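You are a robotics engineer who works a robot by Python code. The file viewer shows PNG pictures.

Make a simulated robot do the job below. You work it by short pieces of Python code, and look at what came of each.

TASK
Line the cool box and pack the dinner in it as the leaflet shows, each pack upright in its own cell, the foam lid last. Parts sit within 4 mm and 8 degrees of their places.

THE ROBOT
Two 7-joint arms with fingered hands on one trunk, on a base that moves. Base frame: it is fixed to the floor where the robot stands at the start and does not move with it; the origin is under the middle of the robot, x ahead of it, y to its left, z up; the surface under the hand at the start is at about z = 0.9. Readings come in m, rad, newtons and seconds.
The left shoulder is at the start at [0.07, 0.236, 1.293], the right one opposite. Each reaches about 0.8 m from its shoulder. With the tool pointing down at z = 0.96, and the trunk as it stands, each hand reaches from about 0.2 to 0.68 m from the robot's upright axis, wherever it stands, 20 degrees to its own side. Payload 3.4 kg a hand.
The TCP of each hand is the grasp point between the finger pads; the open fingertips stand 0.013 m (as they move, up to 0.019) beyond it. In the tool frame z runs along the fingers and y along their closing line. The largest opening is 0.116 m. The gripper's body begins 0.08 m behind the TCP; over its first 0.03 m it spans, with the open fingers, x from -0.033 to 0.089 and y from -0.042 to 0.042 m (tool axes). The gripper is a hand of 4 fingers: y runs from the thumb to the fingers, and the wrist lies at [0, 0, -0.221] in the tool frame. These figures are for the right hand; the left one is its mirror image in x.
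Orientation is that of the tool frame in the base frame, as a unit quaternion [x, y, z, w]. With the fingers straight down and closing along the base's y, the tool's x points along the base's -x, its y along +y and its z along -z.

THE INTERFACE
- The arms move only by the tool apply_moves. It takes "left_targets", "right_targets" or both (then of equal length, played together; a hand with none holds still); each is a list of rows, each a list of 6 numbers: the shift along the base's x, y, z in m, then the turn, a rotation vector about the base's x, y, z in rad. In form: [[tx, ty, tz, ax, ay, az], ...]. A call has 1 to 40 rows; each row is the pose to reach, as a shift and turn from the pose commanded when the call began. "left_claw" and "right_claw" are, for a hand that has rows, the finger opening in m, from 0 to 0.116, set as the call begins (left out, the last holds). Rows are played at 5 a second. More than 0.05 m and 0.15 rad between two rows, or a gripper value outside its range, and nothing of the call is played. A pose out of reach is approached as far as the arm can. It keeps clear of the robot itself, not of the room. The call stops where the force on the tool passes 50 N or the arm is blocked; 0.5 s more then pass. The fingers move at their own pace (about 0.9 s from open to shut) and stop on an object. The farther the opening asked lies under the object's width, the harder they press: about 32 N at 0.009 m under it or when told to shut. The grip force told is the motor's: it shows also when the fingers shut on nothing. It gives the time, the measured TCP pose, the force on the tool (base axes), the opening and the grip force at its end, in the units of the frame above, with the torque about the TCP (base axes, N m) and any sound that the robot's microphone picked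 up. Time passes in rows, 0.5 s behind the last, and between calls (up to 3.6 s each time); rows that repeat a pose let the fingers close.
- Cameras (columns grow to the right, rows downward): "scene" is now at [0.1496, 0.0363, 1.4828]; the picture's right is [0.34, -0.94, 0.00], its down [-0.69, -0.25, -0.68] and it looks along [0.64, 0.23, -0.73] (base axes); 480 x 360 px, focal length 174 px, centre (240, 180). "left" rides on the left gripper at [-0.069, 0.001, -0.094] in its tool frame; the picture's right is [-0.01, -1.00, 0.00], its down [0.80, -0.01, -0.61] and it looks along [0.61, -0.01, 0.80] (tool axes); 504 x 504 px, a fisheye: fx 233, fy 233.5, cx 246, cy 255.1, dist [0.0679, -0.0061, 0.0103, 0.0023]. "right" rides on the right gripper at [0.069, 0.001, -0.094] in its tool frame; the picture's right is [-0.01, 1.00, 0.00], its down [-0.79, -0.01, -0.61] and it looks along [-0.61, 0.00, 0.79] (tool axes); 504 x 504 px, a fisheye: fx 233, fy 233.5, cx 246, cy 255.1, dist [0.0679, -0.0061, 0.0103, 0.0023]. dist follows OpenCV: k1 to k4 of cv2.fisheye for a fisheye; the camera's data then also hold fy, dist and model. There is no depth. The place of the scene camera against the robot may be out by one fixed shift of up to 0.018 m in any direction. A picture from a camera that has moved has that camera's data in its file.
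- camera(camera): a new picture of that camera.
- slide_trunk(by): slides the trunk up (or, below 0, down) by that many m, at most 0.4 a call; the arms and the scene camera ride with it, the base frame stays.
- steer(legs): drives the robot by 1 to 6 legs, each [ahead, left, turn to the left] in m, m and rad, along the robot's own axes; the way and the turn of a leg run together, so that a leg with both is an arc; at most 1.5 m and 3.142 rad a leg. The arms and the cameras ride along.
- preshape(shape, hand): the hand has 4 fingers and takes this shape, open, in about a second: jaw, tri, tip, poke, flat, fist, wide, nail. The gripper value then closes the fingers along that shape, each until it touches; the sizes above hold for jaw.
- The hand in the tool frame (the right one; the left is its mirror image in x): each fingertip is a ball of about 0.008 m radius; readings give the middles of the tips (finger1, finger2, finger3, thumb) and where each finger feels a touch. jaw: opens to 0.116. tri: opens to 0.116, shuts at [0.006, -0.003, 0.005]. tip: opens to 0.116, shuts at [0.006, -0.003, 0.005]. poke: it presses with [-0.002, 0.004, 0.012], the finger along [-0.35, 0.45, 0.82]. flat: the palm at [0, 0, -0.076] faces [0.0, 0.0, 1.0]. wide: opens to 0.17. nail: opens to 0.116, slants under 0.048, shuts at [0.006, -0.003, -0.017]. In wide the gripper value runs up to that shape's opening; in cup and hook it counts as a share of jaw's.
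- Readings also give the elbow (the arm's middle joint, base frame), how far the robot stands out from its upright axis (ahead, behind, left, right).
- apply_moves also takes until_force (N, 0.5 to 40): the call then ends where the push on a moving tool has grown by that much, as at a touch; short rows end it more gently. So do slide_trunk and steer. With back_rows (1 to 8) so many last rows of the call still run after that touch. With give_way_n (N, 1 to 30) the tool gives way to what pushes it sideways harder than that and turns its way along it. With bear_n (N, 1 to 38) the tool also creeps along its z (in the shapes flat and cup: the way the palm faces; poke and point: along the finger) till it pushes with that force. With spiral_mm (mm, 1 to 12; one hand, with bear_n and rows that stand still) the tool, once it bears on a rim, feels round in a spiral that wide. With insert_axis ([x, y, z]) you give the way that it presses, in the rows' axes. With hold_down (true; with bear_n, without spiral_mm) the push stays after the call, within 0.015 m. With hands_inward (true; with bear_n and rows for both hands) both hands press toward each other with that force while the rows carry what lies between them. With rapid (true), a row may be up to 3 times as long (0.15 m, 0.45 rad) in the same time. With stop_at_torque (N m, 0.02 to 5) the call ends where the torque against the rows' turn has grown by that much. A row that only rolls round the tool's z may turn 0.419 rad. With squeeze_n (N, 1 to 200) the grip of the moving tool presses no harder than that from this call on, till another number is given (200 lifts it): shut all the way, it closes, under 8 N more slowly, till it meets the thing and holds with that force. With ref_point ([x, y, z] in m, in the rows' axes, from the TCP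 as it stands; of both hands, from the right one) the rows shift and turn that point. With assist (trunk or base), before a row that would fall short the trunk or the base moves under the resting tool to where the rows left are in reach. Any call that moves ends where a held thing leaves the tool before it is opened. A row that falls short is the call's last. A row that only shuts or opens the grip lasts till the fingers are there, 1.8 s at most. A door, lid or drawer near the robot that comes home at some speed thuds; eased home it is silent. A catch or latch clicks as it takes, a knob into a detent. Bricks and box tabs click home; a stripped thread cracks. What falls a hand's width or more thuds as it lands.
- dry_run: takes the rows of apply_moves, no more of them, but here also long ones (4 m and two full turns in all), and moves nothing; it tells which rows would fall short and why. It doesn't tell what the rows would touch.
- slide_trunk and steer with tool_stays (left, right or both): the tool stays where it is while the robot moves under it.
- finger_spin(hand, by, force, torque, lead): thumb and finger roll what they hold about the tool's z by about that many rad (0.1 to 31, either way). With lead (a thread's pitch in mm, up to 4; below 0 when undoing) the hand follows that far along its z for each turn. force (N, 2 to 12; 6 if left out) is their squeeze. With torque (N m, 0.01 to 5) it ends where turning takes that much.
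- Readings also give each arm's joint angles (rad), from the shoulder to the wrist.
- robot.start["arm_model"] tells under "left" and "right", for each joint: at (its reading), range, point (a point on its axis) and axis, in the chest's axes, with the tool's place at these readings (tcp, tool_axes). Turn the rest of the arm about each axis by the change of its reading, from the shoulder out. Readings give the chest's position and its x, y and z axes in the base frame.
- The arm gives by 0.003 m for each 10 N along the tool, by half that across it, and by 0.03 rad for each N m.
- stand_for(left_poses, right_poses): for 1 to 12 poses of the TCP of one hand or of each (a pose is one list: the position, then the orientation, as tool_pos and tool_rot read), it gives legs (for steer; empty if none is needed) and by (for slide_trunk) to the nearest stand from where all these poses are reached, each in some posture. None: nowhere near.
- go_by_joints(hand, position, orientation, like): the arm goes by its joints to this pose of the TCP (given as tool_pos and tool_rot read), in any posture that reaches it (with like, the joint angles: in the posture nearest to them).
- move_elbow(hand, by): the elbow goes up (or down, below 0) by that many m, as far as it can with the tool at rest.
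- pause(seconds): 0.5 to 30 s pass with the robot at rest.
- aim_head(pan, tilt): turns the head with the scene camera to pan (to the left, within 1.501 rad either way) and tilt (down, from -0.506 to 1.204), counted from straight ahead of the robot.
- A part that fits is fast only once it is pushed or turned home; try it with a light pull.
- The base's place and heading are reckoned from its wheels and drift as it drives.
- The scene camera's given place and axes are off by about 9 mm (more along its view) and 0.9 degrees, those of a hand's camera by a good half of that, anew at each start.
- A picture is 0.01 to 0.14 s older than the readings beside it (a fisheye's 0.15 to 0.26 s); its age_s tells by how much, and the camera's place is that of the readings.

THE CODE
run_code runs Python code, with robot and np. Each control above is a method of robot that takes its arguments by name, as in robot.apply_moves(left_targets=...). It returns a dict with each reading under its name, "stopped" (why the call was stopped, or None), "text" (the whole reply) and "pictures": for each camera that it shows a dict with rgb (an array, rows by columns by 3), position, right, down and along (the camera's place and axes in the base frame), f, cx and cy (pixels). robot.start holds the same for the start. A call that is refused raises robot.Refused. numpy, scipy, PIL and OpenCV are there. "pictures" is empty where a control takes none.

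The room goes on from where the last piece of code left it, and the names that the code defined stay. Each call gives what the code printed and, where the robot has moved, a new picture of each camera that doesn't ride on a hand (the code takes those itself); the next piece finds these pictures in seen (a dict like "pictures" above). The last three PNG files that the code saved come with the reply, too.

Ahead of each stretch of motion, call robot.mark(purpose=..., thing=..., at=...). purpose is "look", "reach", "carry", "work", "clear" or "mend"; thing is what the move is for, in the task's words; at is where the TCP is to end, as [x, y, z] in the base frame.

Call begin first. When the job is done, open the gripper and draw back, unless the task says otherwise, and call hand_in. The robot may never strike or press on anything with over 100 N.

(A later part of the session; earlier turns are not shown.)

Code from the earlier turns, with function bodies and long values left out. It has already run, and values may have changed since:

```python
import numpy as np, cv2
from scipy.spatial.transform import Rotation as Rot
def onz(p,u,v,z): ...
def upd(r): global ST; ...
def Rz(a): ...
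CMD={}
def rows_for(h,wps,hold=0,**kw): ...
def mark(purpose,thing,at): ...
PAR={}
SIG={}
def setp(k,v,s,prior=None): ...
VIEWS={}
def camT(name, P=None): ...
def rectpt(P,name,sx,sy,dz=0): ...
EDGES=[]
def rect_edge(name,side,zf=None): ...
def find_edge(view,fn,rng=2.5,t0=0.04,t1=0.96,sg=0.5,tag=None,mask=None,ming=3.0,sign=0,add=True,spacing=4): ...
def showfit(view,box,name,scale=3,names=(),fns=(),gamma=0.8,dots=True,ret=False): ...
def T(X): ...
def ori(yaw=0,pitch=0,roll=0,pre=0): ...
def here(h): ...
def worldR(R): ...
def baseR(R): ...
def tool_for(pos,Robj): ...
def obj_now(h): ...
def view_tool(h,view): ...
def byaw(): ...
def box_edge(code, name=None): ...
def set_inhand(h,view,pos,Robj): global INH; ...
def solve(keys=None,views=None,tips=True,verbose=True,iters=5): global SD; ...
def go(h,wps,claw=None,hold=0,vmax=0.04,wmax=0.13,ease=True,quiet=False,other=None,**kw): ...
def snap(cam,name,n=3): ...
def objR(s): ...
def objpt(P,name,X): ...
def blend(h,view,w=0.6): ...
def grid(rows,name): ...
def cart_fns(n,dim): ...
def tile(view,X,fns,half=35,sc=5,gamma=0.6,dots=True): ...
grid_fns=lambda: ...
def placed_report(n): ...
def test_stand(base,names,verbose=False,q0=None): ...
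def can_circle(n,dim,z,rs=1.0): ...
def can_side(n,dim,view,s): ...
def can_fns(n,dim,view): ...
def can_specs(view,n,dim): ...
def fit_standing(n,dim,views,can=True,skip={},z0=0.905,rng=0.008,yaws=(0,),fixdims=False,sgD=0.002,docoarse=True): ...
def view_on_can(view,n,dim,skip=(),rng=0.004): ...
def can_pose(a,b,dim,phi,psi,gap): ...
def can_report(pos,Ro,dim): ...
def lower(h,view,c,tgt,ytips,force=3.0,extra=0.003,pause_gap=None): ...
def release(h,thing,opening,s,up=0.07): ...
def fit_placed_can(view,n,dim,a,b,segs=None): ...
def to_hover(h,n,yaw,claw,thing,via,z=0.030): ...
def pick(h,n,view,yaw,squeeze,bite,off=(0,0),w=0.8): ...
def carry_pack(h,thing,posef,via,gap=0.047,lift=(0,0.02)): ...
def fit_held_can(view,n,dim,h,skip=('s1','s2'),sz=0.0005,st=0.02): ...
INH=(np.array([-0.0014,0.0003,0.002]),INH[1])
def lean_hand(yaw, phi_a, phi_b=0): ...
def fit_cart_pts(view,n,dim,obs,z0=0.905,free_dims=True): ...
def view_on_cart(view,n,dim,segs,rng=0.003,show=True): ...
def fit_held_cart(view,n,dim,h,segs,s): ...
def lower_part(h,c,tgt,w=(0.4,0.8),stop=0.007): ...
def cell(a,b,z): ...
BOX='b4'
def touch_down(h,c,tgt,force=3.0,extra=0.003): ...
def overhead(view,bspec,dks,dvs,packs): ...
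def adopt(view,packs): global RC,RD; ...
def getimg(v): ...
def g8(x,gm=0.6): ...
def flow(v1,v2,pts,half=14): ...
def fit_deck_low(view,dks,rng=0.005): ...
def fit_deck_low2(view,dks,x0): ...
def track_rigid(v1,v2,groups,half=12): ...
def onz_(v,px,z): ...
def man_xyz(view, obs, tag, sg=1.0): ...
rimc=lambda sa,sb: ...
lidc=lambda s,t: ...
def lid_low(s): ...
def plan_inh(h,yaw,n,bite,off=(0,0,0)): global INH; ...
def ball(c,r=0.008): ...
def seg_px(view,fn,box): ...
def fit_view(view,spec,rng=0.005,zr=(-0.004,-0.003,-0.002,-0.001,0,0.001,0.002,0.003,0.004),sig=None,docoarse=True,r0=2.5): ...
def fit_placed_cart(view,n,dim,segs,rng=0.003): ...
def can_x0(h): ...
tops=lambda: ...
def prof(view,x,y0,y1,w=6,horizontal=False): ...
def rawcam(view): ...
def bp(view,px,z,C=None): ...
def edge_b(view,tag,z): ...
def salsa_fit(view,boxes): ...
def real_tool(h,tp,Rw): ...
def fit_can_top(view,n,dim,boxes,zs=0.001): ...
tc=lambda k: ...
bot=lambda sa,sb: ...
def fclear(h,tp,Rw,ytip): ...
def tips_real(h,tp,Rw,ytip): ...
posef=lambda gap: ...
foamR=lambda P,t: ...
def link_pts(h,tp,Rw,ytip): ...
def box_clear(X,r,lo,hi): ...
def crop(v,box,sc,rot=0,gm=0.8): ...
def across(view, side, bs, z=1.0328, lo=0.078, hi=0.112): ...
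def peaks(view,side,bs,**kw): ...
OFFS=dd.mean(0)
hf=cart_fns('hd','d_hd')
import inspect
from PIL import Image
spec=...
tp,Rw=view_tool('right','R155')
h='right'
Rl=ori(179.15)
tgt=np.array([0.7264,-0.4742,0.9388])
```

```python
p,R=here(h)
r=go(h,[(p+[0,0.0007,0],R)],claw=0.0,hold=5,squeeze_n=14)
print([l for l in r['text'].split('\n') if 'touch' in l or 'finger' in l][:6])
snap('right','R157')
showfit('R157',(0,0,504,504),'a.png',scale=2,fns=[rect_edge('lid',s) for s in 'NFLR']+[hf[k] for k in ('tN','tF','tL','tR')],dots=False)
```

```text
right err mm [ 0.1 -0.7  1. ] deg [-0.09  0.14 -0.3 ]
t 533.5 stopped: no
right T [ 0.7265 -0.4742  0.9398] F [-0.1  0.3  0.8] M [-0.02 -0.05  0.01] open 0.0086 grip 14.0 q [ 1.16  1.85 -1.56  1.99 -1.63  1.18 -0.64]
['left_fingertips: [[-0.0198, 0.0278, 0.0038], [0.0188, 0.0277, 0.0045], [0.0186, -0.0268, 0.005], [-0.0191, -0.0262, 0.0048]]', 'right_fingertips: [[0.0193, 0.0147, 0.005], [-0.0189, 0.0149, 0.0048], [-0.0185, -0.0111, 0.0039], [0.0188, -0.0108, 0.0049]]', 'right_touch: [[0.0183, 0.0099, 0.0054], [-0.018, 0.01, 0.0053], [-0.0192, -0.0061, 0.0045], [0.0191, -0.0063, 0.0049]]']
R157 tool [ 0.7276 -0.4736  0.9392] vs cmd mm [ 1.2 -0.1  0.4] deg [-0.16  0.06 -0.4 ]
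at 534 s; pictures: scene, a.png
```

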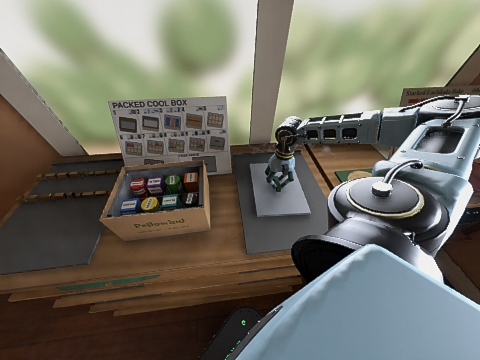

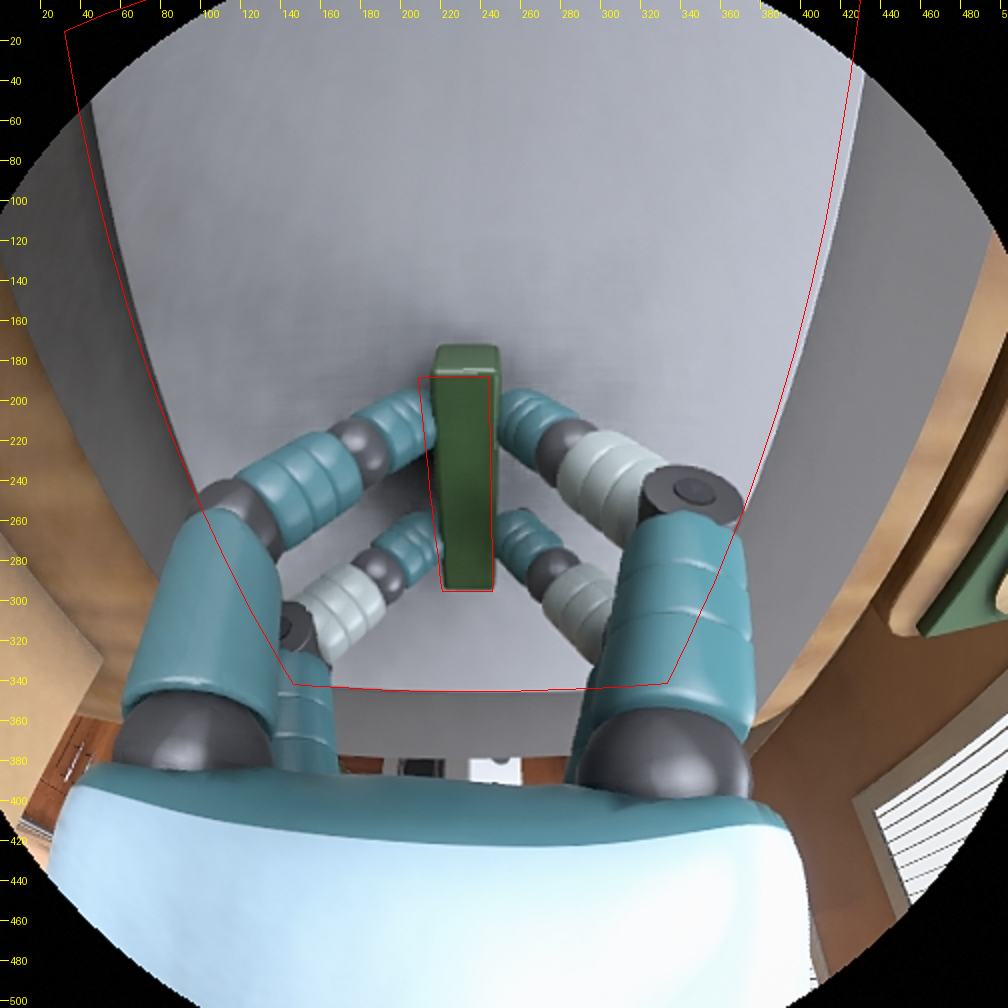

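```python
setp('d_ld',[PAR['lid'][3],PAR['lid'][4],0.012],[1e-5,1e-5,1e-5])
setp('ld',[PAR['lid'][0],PAR['lid'][1],PAR['lid'][5],PAR['lid'][2],0,0],[0.004,0.004,0.002,0.04,0.015,0.015])
lf=cart_fns('ld','d_ld')
def h_edge(a,b):
    a=np.array(a,float); b=np.array(b,float)
    def fn(P,t):
        t=np.asarray(t)[...,None]; K=a+(b-a)*t
        X=K*np.array([0.034,0.0077,-0.0207])+np.array([0.0001,0.0001,0.0207])
        return objpt(P,'ld',X)
    return fn
hh=dict(tN=h_edge((-1,-1,0),(-1,1,0)),tF=h_edge((1,-1,0),(1,1,0)),tL=h_edge((-1,1,0),(1,1,0)),tR=h_edge((-1,-1,0),(1,-1,0)),bF=h_edge((1,-1,1),(1,1,1)))
```

```text
at 534 s; pictures: none, as the robot has not moved
```

```python
def h_edge(a,b):
    a=np.array(a,float); b=np.array(b,float)
    def fn(P,t):
        t=np.asarray(t)[...,None]; K=a+(b-a)*t
        return objpt(P,'ld',K*np.array([0.034,0.0077,-0.0207])+np.array([0.0001,0.0001,0.0207]))
    return fn
def fit_lid(view,segs,rngs=(7,3,2),verbose=True):
    for it,rg in enumerate(rngs):
        for i,(fn,bxx) in enumerate(segs):
            s=seg_px(view,fn,bxx)
            if s: find_edge(view,fn,t0=s[1],t1=s[2],tag='ld%d'%i,rng=rg,ming=2)
        solve(keys=['ld'],views=[view],tips=False,verbose=verbose and it==len(rngs)-1)
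    tp,Rw=view_tool(VIEWS[view]['cam'],view)
    Ro=objR(PAR['ld']); rel=(Rw*Rot.from_rotvec([np.pi,0,0])).inv()*Ro
    print('lid',(1000*PAR['ld'][:3]).round(1),np.degrees(PAR['ld'][3:]).round(2),'sd',(1000*SD['ld'][:3]).round(2),np.degrees(SD['ld'][3:]).round(2))
    print('in tool',(1000*Rw.inv().apply(PAR['ld'][:3]-tp)).round(2),'rel deg',np.degrees(rel.as_rotvec()).round(2))
LSEG=[(lf['tL'],(30,70,110,235)),(lf['tR'],(370,50,450,235)),(lf['tN'],(180,330,295,360)),
      (hh['tN'],(224,285,244,305)),(hh['tL'],(205,228,235,252)),(hh['tR'],(235,232,260,252)),(hh['bF'],(220,160,247,180)),
      (hh['tL'],(205,281,235,293)),(hh['tR'],(235,281,260,293))]
fit_lid('R157',LSEG[:3],rngs=(7,3))
fit_lid('R157',LSEG,rngs=(2.5,2))
showfit('R157',(0,20,504,400),'a.png',scale=3,fns=[lf[k] for k in ('tN','tF','tL','tR')]+list(hh.values()),dots=True)
```

```text
n 108 median|r| 0.04 rms 0.08
lid [ 726.3 -476.6  916.8] [-2.35  0.15  0.17] sd [1.3  0.49 0.25] [0.2  0.37 0.22]
in tool [-1.25  2.94 22.39] rel deg [ 0.32  0.11 -1.1 ]
n 133 median|r| 0.06 rms 0.28
lid [ 726.8 -476.5  916.8] [-2.36  0.03  0.23] sd [0.12 0.06 0.12] [0.15 0.12 0.08]
in tool [-0.73  2.79 22.35] rel deg [ 0.2   0.18 -1.1 ]
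at 534 s; pictures: a.png
```

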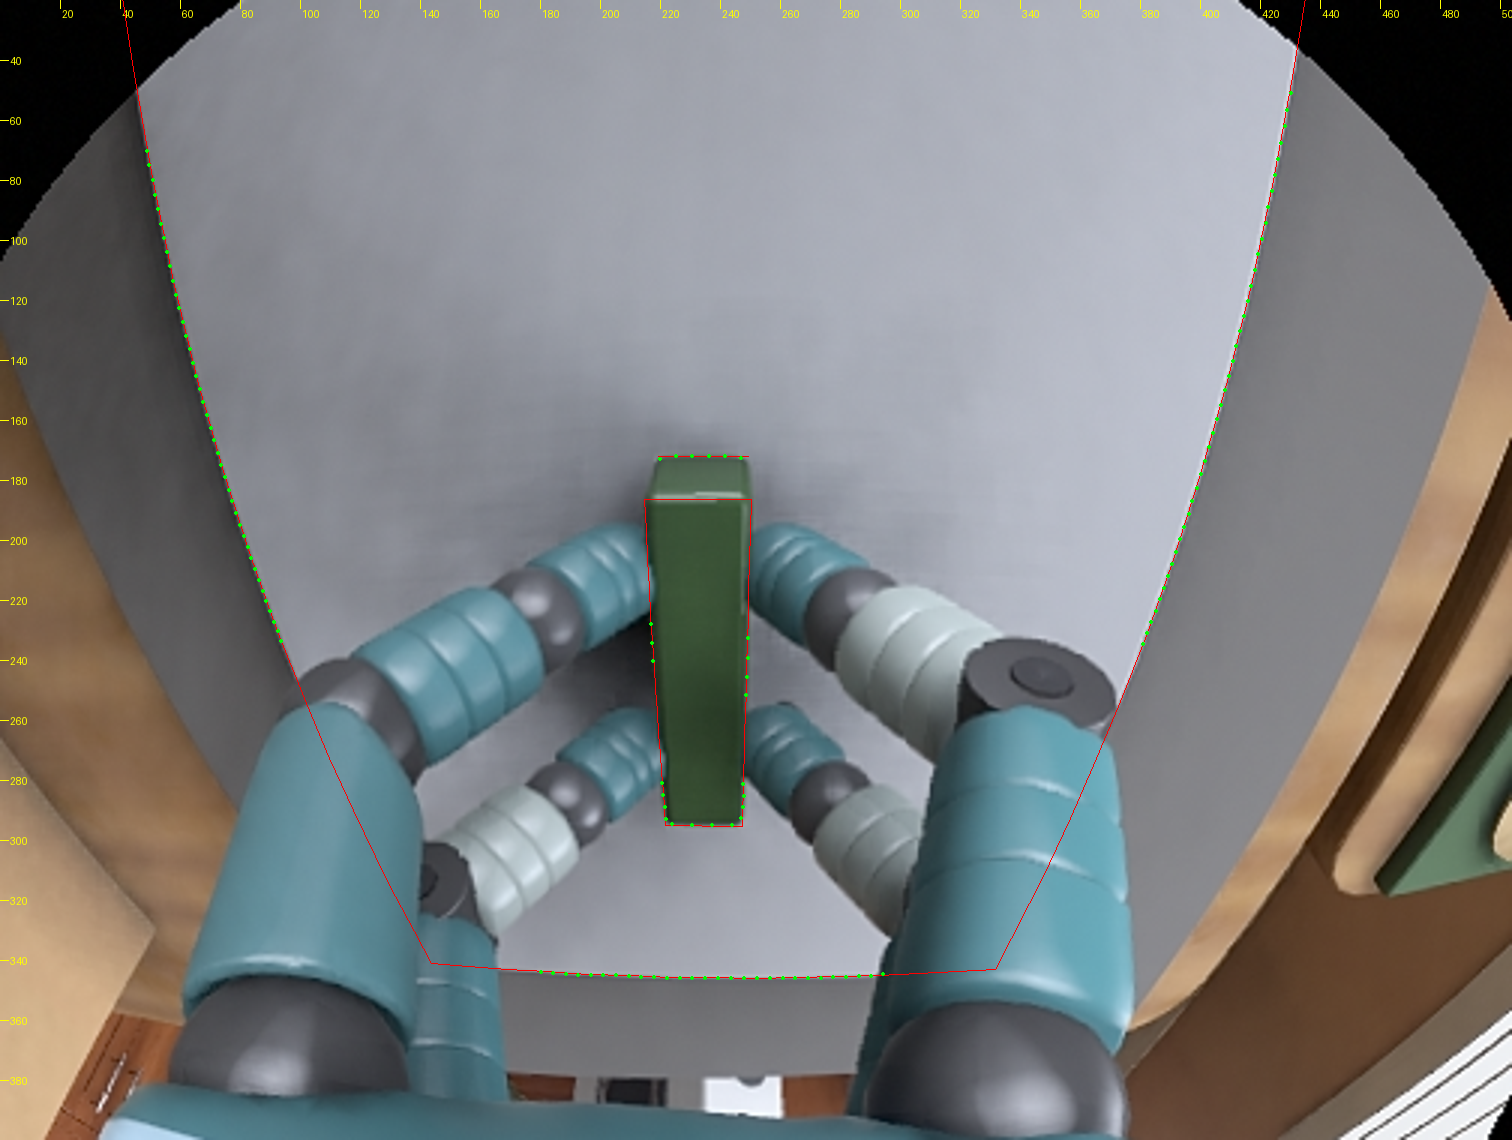

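```python
set_inhand(h,'R157',PAR['ld'][:3],objR(PAR['ld']))
print('box centre',cell(0,0,1.033),byaw(),PAR[BOX])
def lidpose(u,v,z,yaw): return tool_for([u,v,z],Rz(np.radians(yaw)))
yT=byaw()-90
c0=cell(0,0,0)
po,Ro=obj_now(h); print(po)
W=[lidpose(po[0],po[1],0.935,-2.4)+(0.008,),lidpose(0.715,-0.476,1.00,-16)+(0.03,),lidpose(0.69,-0.46,1.062,-52)+(0.03,),lidpose(0.68,-0.40,1.072,-80)+(0.035,),lidpose(c0[0],c0[1]-0.05,1.068,yT)+(0.04,),lidpose(c0[0],c0[1],1.056,yT)+(0.02,)]
rows,poses=rows_for(h,W,hold=1,vmax=0.04,wmax=0.13,ease=True)
print(len(rows))
for p_,R_ in poses:
    Rw=worldR(R_); o=T(p_)+Rw.apply(INH[0]); Ro=Rw*INH[1]
    cs=np.array([o+Ro.apply([a*0.129,b*0.094,-0.012]) for a in (-1,1) for b in (-1,1)])
    k=cs[:,1]>-0.345
    print(o.round(3),np.degrees(Ro.as_rotvec()[2]).round(0),'zmin',cs[:,2].min().round(3),'vmax',cs[:,1].max().round(3),'umax',cs[:,0].max().round(3),'umax(v>-.345)',cs[k,0].max().round(3) if k.any() else None)
print(robot.dry_run(right_targets=rows)['text'][:600])
```

```text
tool [ 0.7276 -0.4736  0.9392] in hand [-0.7  2.8 22.3]
box centre [ 0.66381567 -0.07669704  1.033     ] 3.3974510870517847 [ 0.6636443  -0.07769015  0.05929671]
[ 0.72677938 -0.47646846  0.91684753]
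25
[ 0.727 -0.476  0.921] -2.0 zmin 0.909 vmax -0.377 umax 0.86 umax(v>-.345) None
[ 0.727 -0.476  0.929] -2.0 zmin 0.917 vmax -0.377 umax 0.86 umax(v>-.345) None
[ 0.726 -0.476  0.942] -4.0 zmin 0.93 vmax -0.374 umax 0.86 umax(v>-.345) None
[ 0.72  -0.476  0.97 ] -10.0 zmin 0.958 vmax -0.362 umax 0.863 umax(v>-.345) None
[ 0.715 -0.476  0.999] -16.0 zmin 0.987 vmax -0.35 umax 0.865 umax(v>-.345) None
[ 0.71  -0.473  1.012] -23.0 zmin 1.0 vmax -0.336 umax 0.866 umax(v>-.345) 0.628
[ 0.705 -0.47   1.025] -30.0 zmin 1.013 vmax -0.323 umax 0.864 umax(v>-.345) 0.641
[ 0.7   -0.466  1.037] -38.0 zmin 1.025 vmax -0.313 umax 0.859 umax(v>-.345) 0.655
[ 0.695 -0.463  1.05 ] -45.0 zmin 1.038 vmax -0.306 umax 0.853 umax(v>-.345) 0.67
[ 0.69  -0.46   1.062] -52.0 zmin 1.05 vmax -0.3 umax 0.843 umax(v>-.345) 0.685
[ 0.687 -0.444  1.065] -59.0 zmin 1.053 vmax -0.285 umax 0.834 umax(v>-.345) 0.703
[ 0.685 -0.428  1.067] -67.0 zmin 1.055 vmax -0.273 umax 0.822 umax(v>-.345) 0.72
[ 0.682 -0.413  1.07 ] -74.0 zmin 1.058 vmax -0.263 umax 0.808 umax(v>-.345) 0.737
[ 0.68  -0.393  1.072] -80.0 zmin 1.06 vmax -0.25 umax 0.794 umax(v>-.345) 0.75
[ 0.677 -0.354  1.071] -81.0 zmin 1.059 vmax -0.212 umax 0.79 umax(v>-.345) 0.75
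[ 0.675 -0.315  1.071] -82.0 zmin 1.059 vmax -0.174 umax 0.786 umax(v>-.345) 0.75
[ 0.673 -0.276  1.07 ] -83.0 zmin 1.058 vmax -0.136 umax 0.782 umax(v>-.345) 0.75
[ 0.67  -0.237  1.07 ] -84.0 zmin 1.058 vmax -0.099 umax 0.777 umax(v>-.345) 0.75
[ 0.668 -0.198  1.069] -85.0 zmin 1.057 vmax -0.061 umax 0.773 umax(v>-.345) 0.773
[ 0.666 -0.159  1.068] -86.0 zmin 1.056 vmax -0.023 umax 0.769 umax(v>-.345) 0.769
[ 0.664 -0.123  1.067] -87.0 zmin 1.055 vmax 0.011 umax 0.765 umax(v>-.345) 0.765
[ 0.664 -0.104  1.063] -87.0 zmin 1.051 vmax 0.03 umax 0.765 umax(v>-.345) 0.765
[ 0.664 -0.085  1.058] -87.0 zmin 1.046 vmax 0.049 umax 0.765 umax(v>-.345) 0.765
[ 0.664 -0.077  1.056] -87.0 zmin 1.044 vmax 0.058 umax 0.765 umax(v>-.345) 0.765
[ 0.664 -0.077  1.056] -87.0 zmin 1.044 vmax 0.058 umax 0.765 umax(v>-.345) 0.765
every row is in reach
right fingertips at the last pose, as now bent (base frame): [[0.623, 0.141, 1.073], [0.605, 0.175, 1.073], [0.628, 0.187, 1.074], [0.646, 0.153, 1.073]]
at 534 s; pictures: scene
```

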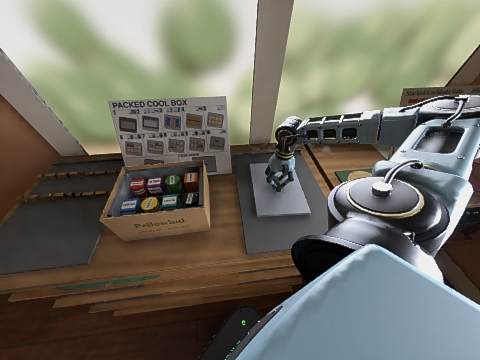

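```python
snap('scene','S158',n=6)
W[-1]=lidpose(c0[0],c0[1],1.057,yT)+(0.02,)
# aim by the raw pose: true = raw + OFFS near the box
def raw_for(pos,Rb):
    return np.asarray(pos)-OFFS[:3]/1000, baseR(Rot.from_rotvec(np.radians(OFFS[3:])).inv()*worldR(Rb))
W[-1]=raw_for(*W[-1][:2])+(0.02,)
W[-2]=raw_for(*W[-2][:2])+(0.04,)
CMD.pop(h,None)
mark('carry','foam lid',W[-1][0]-[0,0,0.024])
r=go(h,W,hold=2)
snap('right','R159'); snap('scene','S159',n=6)
Image.fromarray(np.clip(VIEWS['R159']['p']['rgb'],0,255).astype('uint8')).resize((1008,1008),Image.LANCZOS).save('b.png')
Image.fromarray(np.clip(VIEWS['S159']['p']['rgb'],0,255).astype('uint8')).crop((80,90,260,260)).resize((1260,1190),Image.LANCZOS).save('c.png')
```

```text
right err mm [  42.  -390.4  -34.3] deg [-0.02 -0.54 57.83]
['heard: thud']
t 535.7 stopped: stopped in row 9 (right hand): the held thing left the tool; the commanded 
right T [ 0.7093 -0.4689  1.0443] F [ 0.8  0.  -0.8] M [ 0.01 -0.02  0.  ] open 0.0 grip 8.2 q [ 1.28  1.97 -1.35  2.13 -1.5   1.48 -0.16]
R159 tool [ 0.7105 -0.4687  1.044 ]
at 536 s; pictures: scene, b.png, c.png
```

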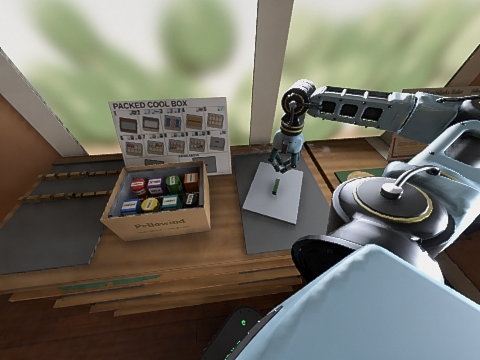

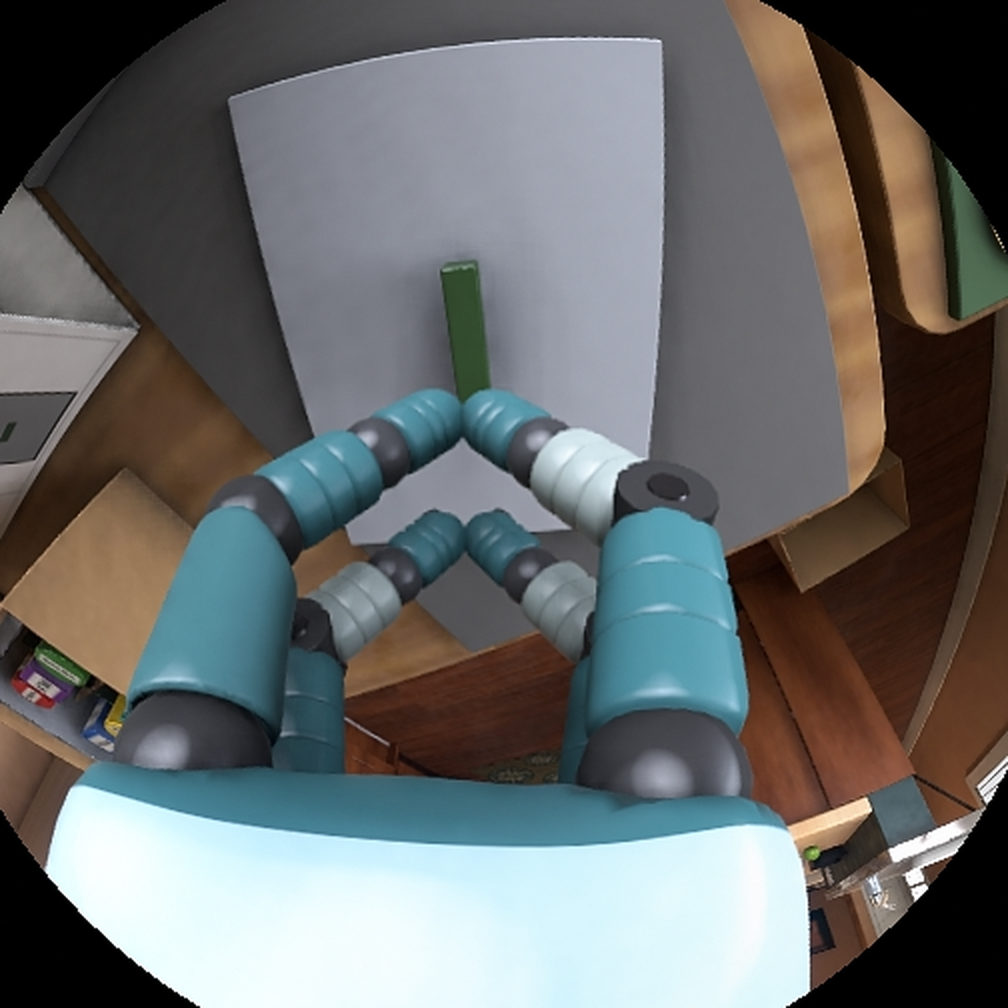

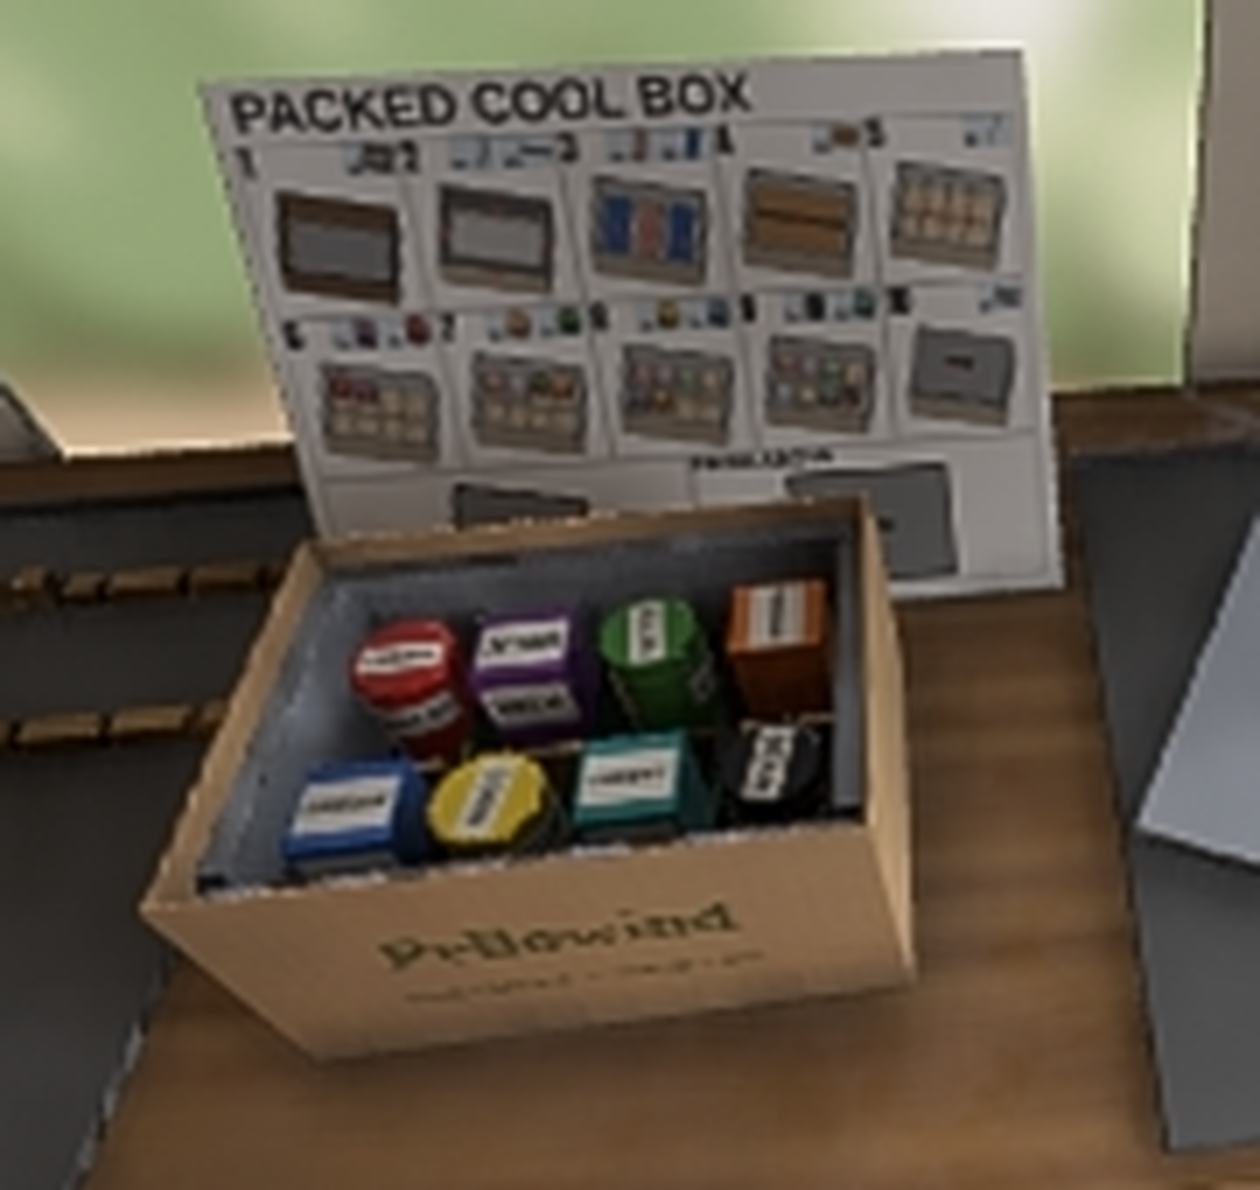

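```python
print(r['text'])
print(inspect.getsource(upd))
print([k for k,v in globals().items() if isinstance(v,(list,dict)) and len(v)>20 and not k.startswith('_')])
C=camT('R159')
P4=[onz(C,x,y,0.9166) for x,y in [(114.5,49.5),(331,20.5),(175,272.5)]]
print(np.round(P4,4), np.linalg.norm(P4[0]-P4[1]),np.linalg.norm(P4[0]-P4[2]))
```

```text
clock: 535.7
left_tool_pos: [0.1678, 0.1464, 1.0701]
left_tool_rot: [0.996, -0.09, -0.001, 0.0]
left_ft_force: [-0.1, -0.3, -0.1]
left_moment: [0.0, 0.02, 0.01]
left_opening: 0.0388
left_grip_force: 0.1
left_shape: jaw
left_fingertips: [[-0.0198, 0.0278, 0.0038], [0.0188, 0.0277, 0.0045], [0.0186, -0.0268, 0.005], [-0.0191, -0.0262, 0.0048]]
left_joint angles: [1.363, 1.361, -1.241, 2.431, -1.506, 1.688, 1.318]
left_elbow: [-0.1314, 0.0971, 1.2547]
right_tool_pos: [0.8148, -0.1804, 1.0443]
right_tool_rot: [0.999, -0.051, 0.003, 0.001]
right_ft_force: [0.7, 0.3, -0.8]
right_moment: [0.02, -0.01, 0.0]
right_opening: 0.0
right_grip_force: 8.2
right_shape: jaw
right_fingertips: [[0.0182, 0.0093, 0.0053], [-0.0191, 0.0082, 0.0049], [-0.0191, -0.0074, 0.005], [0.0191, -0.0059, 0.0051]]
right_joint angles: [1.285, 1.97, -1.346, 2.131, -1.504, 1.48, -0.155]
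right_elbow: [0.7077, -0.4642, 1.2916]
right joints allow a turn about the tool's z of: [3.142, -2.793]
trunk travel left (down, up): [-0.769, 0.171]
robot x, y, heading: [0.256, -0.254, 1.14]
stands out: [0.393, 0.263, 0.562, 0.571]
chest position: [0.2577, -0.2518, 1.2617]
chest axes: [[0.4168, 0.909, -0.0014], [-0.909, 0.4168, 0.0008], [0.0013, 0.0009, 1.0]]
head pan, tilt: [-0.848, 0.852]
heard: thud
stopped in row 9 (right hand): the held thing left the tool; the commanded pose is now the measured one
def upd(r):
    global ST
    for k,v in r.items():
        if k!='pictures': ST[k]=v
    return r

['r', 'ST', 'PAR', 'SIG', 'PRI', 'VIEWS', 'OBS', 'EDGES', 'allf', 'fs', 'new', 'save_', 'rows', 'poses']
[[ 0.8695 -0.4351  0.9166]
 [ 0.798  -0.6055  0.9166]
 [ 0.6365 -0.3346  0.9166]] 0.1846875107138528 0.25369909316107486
at 536 s; pictures: none, as the robot has not moved
```

```python
c_=(P4[1]+P4[2])/2
setp('ld',[c_[0],c_[1],0.9166,np.radians(-23),0,0],[0.01,0.01,0.002,0.05,0.01,0.01])
SEG159=[(lf['tF'],(125,10,320,55)),(lf['tL'],(110,60,160,210)),(lf['tR'],(315,30,340,220)),(lf['tN'],(178,262,196,280)),(lf['tN'],(268,258,282,272))]
fit_lid('R159',SEG159,rngs=(5,3,2))
fit_lid('R159',SEG159+[(hh['bF'],(222,120,238,140)),(hh['tL'],(210,140,235,190)),(hh['tR'],(232,140,255,190))],rngs=(2,1.5))
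showfit('R159',(60,0,400,320),'a.png',scale=4,fns=[lf[k] for k in ('tN','tF','tL','tR')]+list(hh.values()),dots=True)
```

```text
n 126 median|r| 0.05 rms 0.3
lid [ 716.8 -470.4  913.7] [-22.83   0.03   0.14] sd [0.26 0.26 0.25] [0.12 0.28 0.21]
in tool [  5.45  -1.68 130.41] rel deg [0.18 0.51 5.1 ]
n 153 median|r| 0.06 rms 0.29
lid [ 716.8 -470.7  913.6] [-22.81   0.25   0.24] sd [0.16 0.12 0.24] [0.12 0.17 0.17]
in tool [  5.59  -1.5  130.42] rel deg [0.39 0.62 5.12]
at 536 s; pictures: a.png
```

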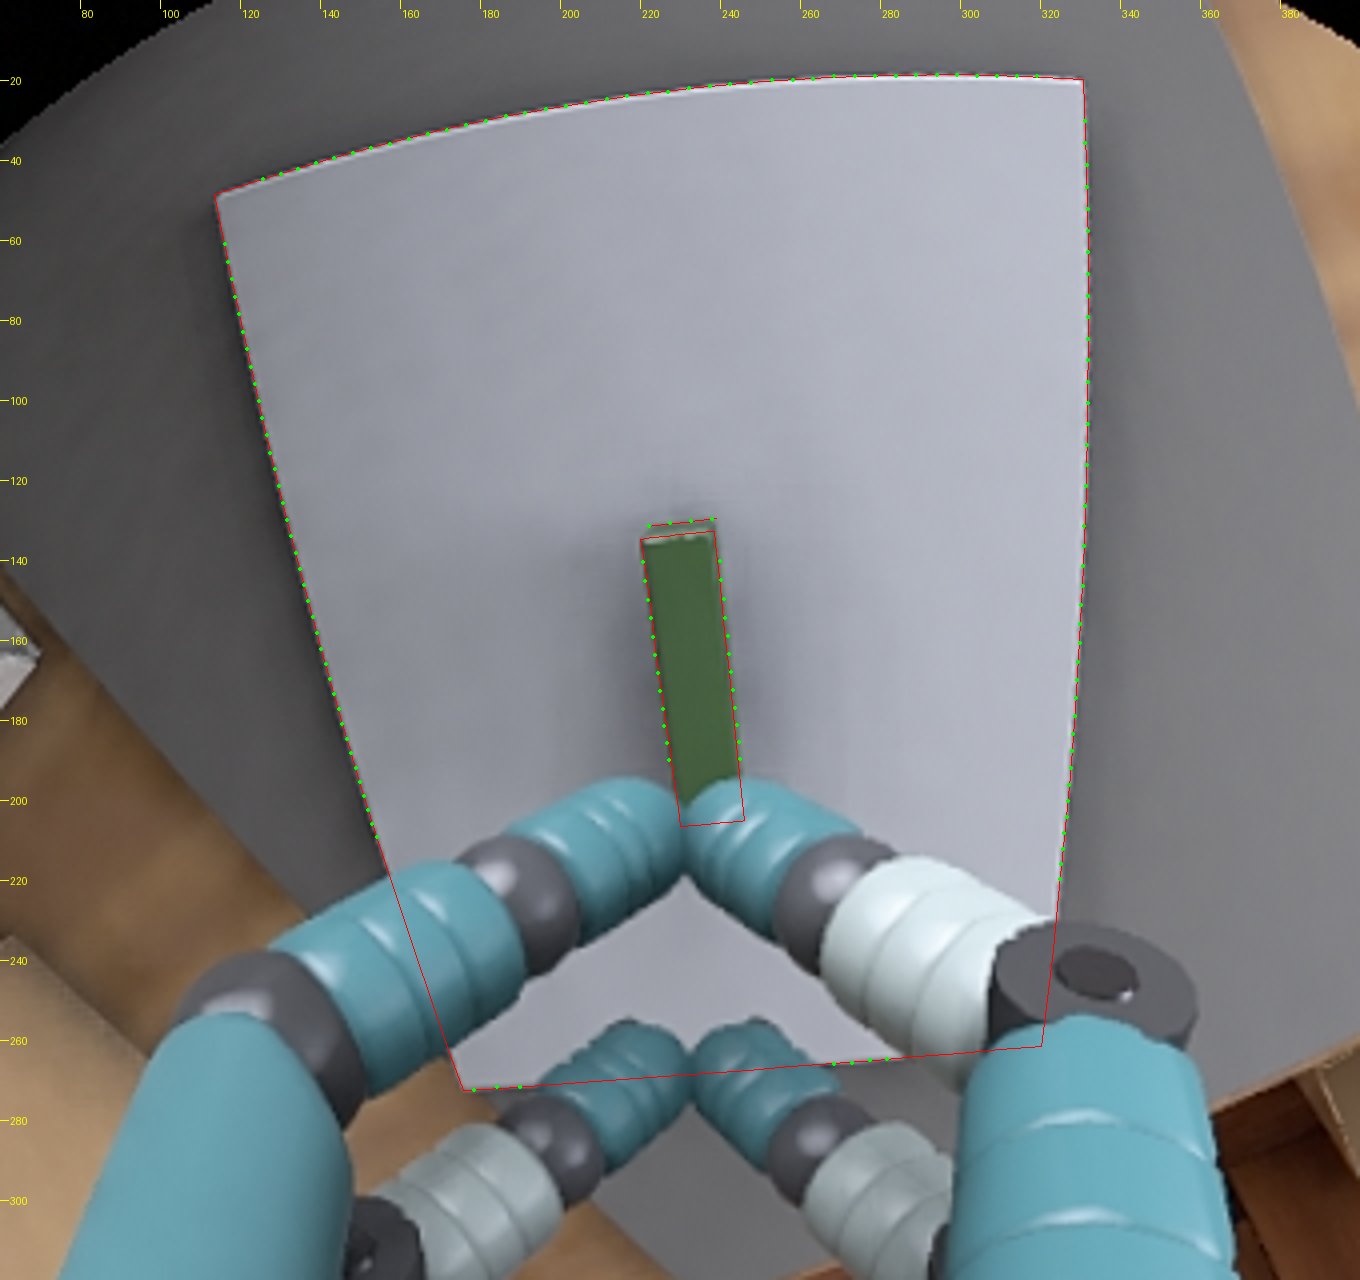

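```python
print([k for k in PAR if not k.startswith('v_')])
for k in PAR:
    if k.startswith('mat') or k in ('lid',): print(k,PAR[k].round(4))
mats=[k for k in PAR if k.startswith('mat') and PAR[k].size==6]
showfit('R159',(0,0,504,400),'a.png',scale=3,names=mats,fns=[box_edge(s) for s in ('No','Fo','Lo','Ro')],dots=False)
```

```text
['cam_left', 'cam_right', 'cam_scene', 'rim', 'floor', 'deck', 'lid', 'matL', 'matR', 'tablez', 'st_0', 'st_1', 'tipz', 'st_2', 'wt', 'W1', 'W2', 'SA', 'SB', 'W1b', 'dimL', 'H', 'H2', 'H3', 'b1', 'H4', 'b2', 'H5', 'dimS', 'H6', 'WF', 'WB', 'b3', 'H7', 'WR', 'H8', 'H9', 'WL', 'IB1', 'IB2', 'MT', 'st_3', 'HB', 'HB2', 'I1', 'HB3', 'HB4', 'I2', 'st_4', 'HB5', 'M1', 'st_5', 'spine', 'D1', 'D2', 'D3', 'HD', 'HD2', 'HD3', 'dimD', 'E1', 'E2', 'E3', 'HE', 'DK', 'HE2', 'HE3', 'deck6', 'HE4', 'HF', 'HF2', 'HF3', 'HG', 'HG2', 'HG3', 'HG4', 'dMilk', 'milk', 'V1', 'V2', 'V3', 'HM', 'HM2', 'HM3', 'Pmilk', 'st_6', 'd_red', 'red', 'd_green', 'green', 'd_black', 'black', 'd_orange', 'orange', 'HC', 'HC2', 'Pred', 'HC3', 'HC4', 'HC5', 'Pgreen', 'Pg2', 'Pg3', 'HO', 'HO2', 'b4', 'Porange', 'DK_R97', 'Pred_R97', 'Pmilk_R97', 'Pgreen_R97', 'Porange_R97', 'DK_R104', 'Pred_R104', 'Pmilk_R104', 'Pgreen_R104', 'Porange_R104', 'st_7', 'd_blue', 'blue', 'd_teal', 'teal', 'Pblue', 'd_corn', 'corn', 'Pcorn', 'st_8', 'd_hd', 'hd', 'Pteal', 'Pblack', 'd_ld', 'ld']
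lid [ 0.7259 -0.4749 -0.0159  0.2577  0.1882  0.9166]
matL [0.722  0.3011 0.028  0.4588 0.3287 0.9018]
matR [ 0.7162 -0.4847  0.0246  0.4617  0.3302  0.9028]
at 536 s; pictures: a.png
```

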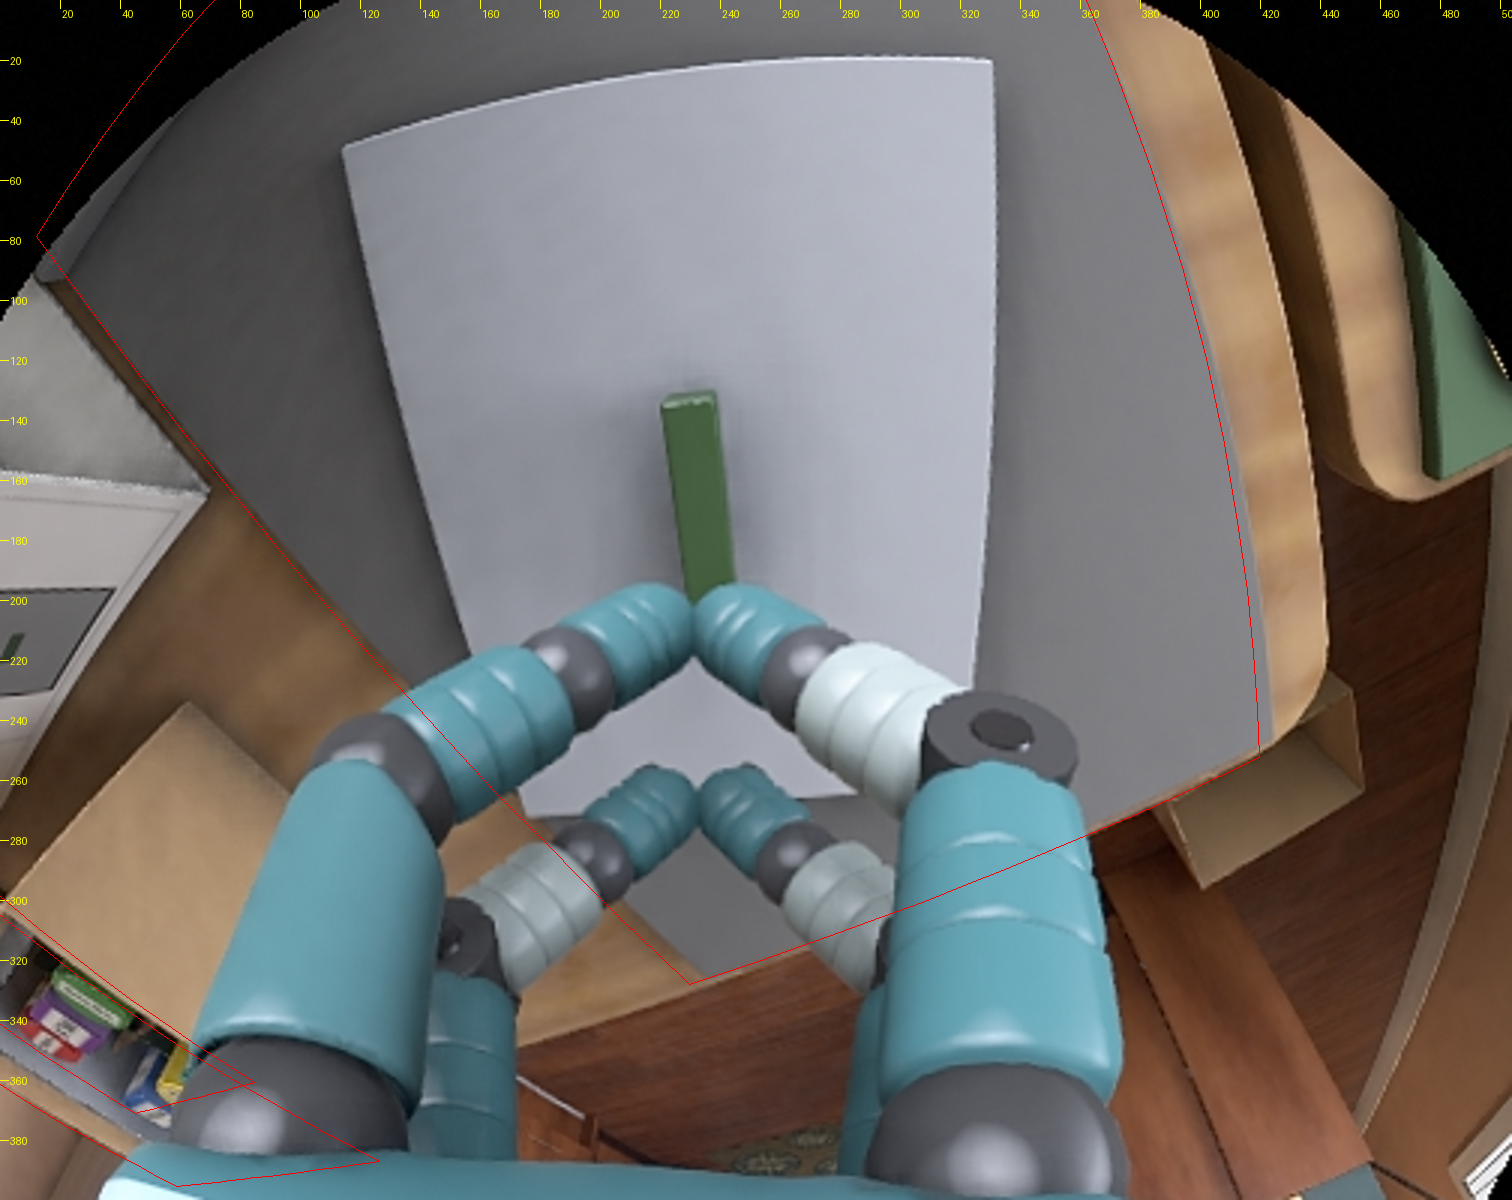

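```python
a1=showfit('R155',(0,0,504,400),'a.png',scale=2,names=['matR','lid'],dots=False,ret=True)
a2=showfit('S158',(220,130,340,270),'a.png',scale=6,names=['matR','lid'],dots=False,ret=True)
a3=showfit('S159',(220,130,340,270),'a.png',scale=6,names=['matR'],fns=[lf[k] for k in ('tN','tF','tL','tR')],dots=False,ret=True)
a1.save('a.png'); grid([[a2,a3]],'b.png')
print([(e['view'],e['tag'],len(e['t'])) for e in EDGES if 'matR' in str(e['tag'])])
print([(e['view'],e['tag'],len(e['t'])) for e in EDGES if 'lid' in str(e['tag'])])
```

```text
[]
[('R1', 'lidN', 15), ('R1', 'lidR', 24), ('R1', 'lidF', 8), ('R1', 'lidL', 8), ('S1', 'lidN', 12), ('S1', 'lidR', 14), ('S1', 'lidL', 6), ('S0', 'lidN', 10), ('S0', 'lidR', 10), ('S0', 'lidL', 4), ('R0', 'lidN', 16), ('R0', 'lidR', 19), ('R0', 'lidF', 6), ('R0', 'lidL', 9), ('R3', 'lidN', 19), ('R3', 'lidR', 32), ('R3', 'lidF', 16), ('S2', 'lidN', 10), ('S2', 'lidR', 12), ('S2', 'lidL', 5), ('R4', 'lidL', 21), ('R4', 'lidF', 8), ('S24', 'lidN', 10), ('S24', 'lidR', 12), ('S24', 'lidL', 5), ('R25', 'lidL', 4), ('R25', 'lidR', 6), ('R31', 'lidR', 36), ('R31', 'lidF', 5), ('R39', 'lidR', 32), ('R39', 'lidL', 14), ('R39', 'lidN', 30), ('S39', 'lidL', 6), ('R41', 'lidL', 10), ('R47', 'lidL', 12), ('S47', 'lidN', 11), ('S47', 'lidR', 13), ('S47', 'lidL', 6), ('R74', 'lidL0', 19), ('R74', 'lidL1', 8), ('R74', 'lidN2', 23), ('R74', 'lidR3', 20), ('S74', 'lidN0', 11), ('S74', 'lidR1', 11), ('S74', 'lidF2', 9), ('R75', 'lidF0', 23), ('R75', 'lidL1', 11), ('R75', 'lidN2', 12), ('R81', 'lidF0', 9), ('R81', 'lidR2', 8), ('R81', 'lidL3', 10), ('R105', 'lidN0', 20), ('R105', 'lidL1', 5), ('R105', 'lidL2', 14), ('R133', 'fv0lidF', 31), ('R133', 'fv1lidN', 32), ('R133', 'fv2lidL', 40), ('R155', 'fv0lidF', 17), ('R155', 'fv1lidF', 10), ('R155', 'fv2lidN',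 24), ('R155', 'fv3lidL', 40), ('R155', 'fv4lidR', 40)]
at 536 s; pictures: a.png, b.png
```

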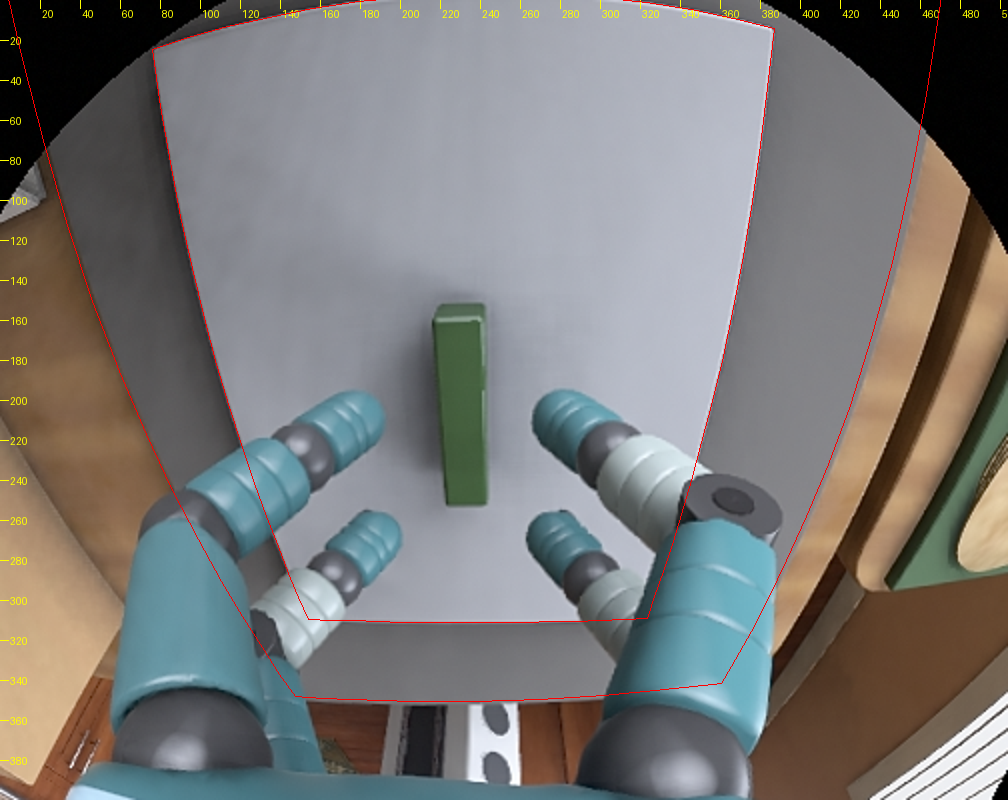

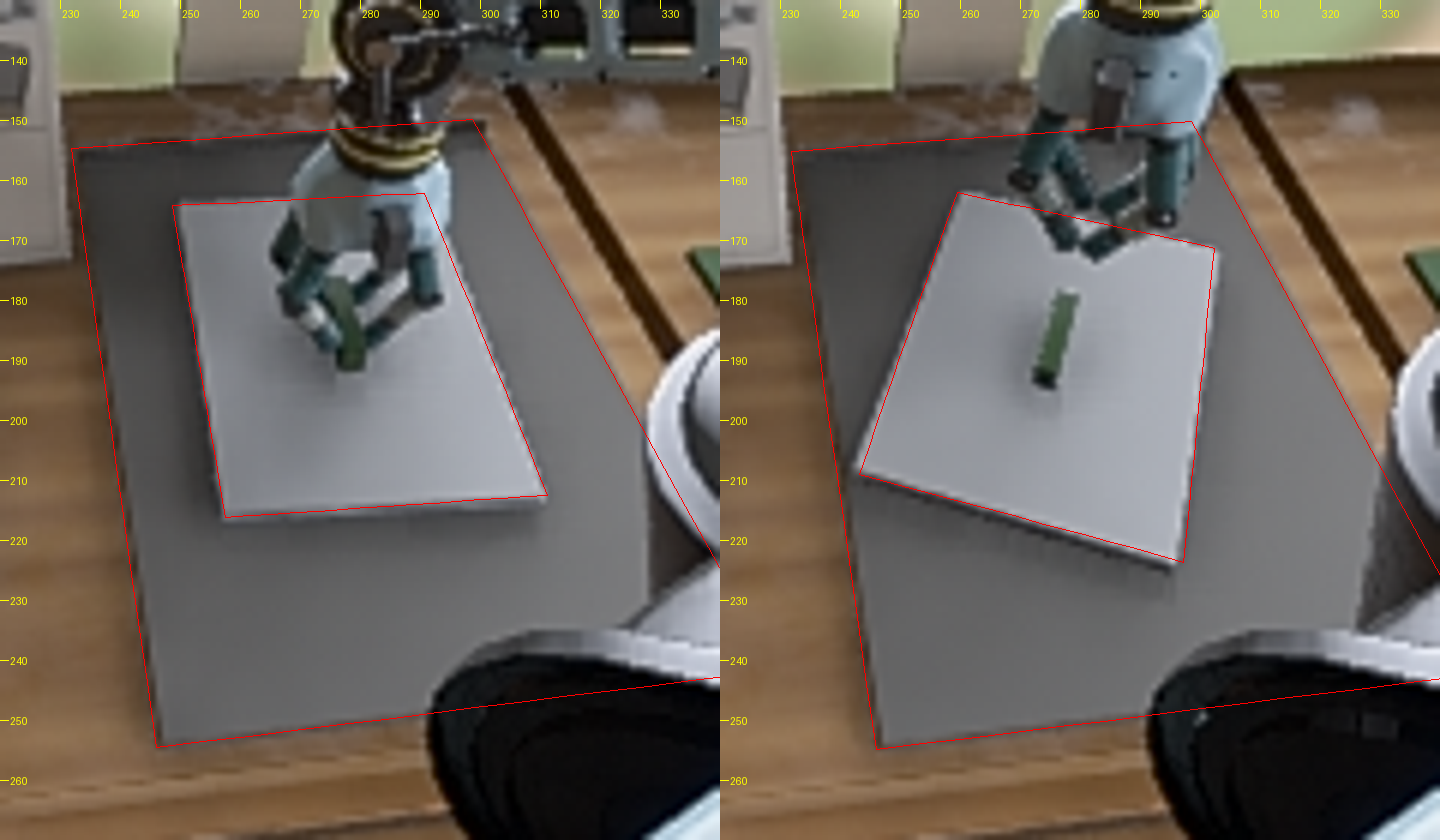

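```python
snap('right','R160')
fit_lid('R160',SEG159,rngs=(6,3,2))
fit_lid('R160',SEG159+[(hh['bF'],(222,120,238,140)),(hh['tL'],(210,140,235,190)),(hh['tR'],(232,140,255,190))],rngs=(2,1.5))
showfit('R160',(0,0,504,400),'a.png',scale=3,names=['matR'],fns=[lf[k] for k in ('tN','tF','tL','tR')]+list(hh.values())+[box_edge(s) for s in ('No','Fo','Lo','Ro')],dots=False)
```

```text
R160 tool [ 0.7105 -0.4687  1.044 ]
n 126 median|r| 0.05 rms 0.3
lid [ 716.8 -470.4  913.7] [-22.83   0.03   0.14] sd [0.26 0.26 0.25] [0.12 0.28 0.21]
in tool [  5.45  -1.68 130.41] rel deg [0.18 0.51 5.1 ]
n 153 median|r| 0.06 rms 0.29
lid [ 716.8 -470.7  913.6] [-22.81   0.25   0.24] sd [0.16 0.12 0.24] [0.12 0.17 0.16]
in tool [  5.59  -1.5  130.42] rel deg [0.39 0.62 5.12]
at 536 s; pictures: a.png
```

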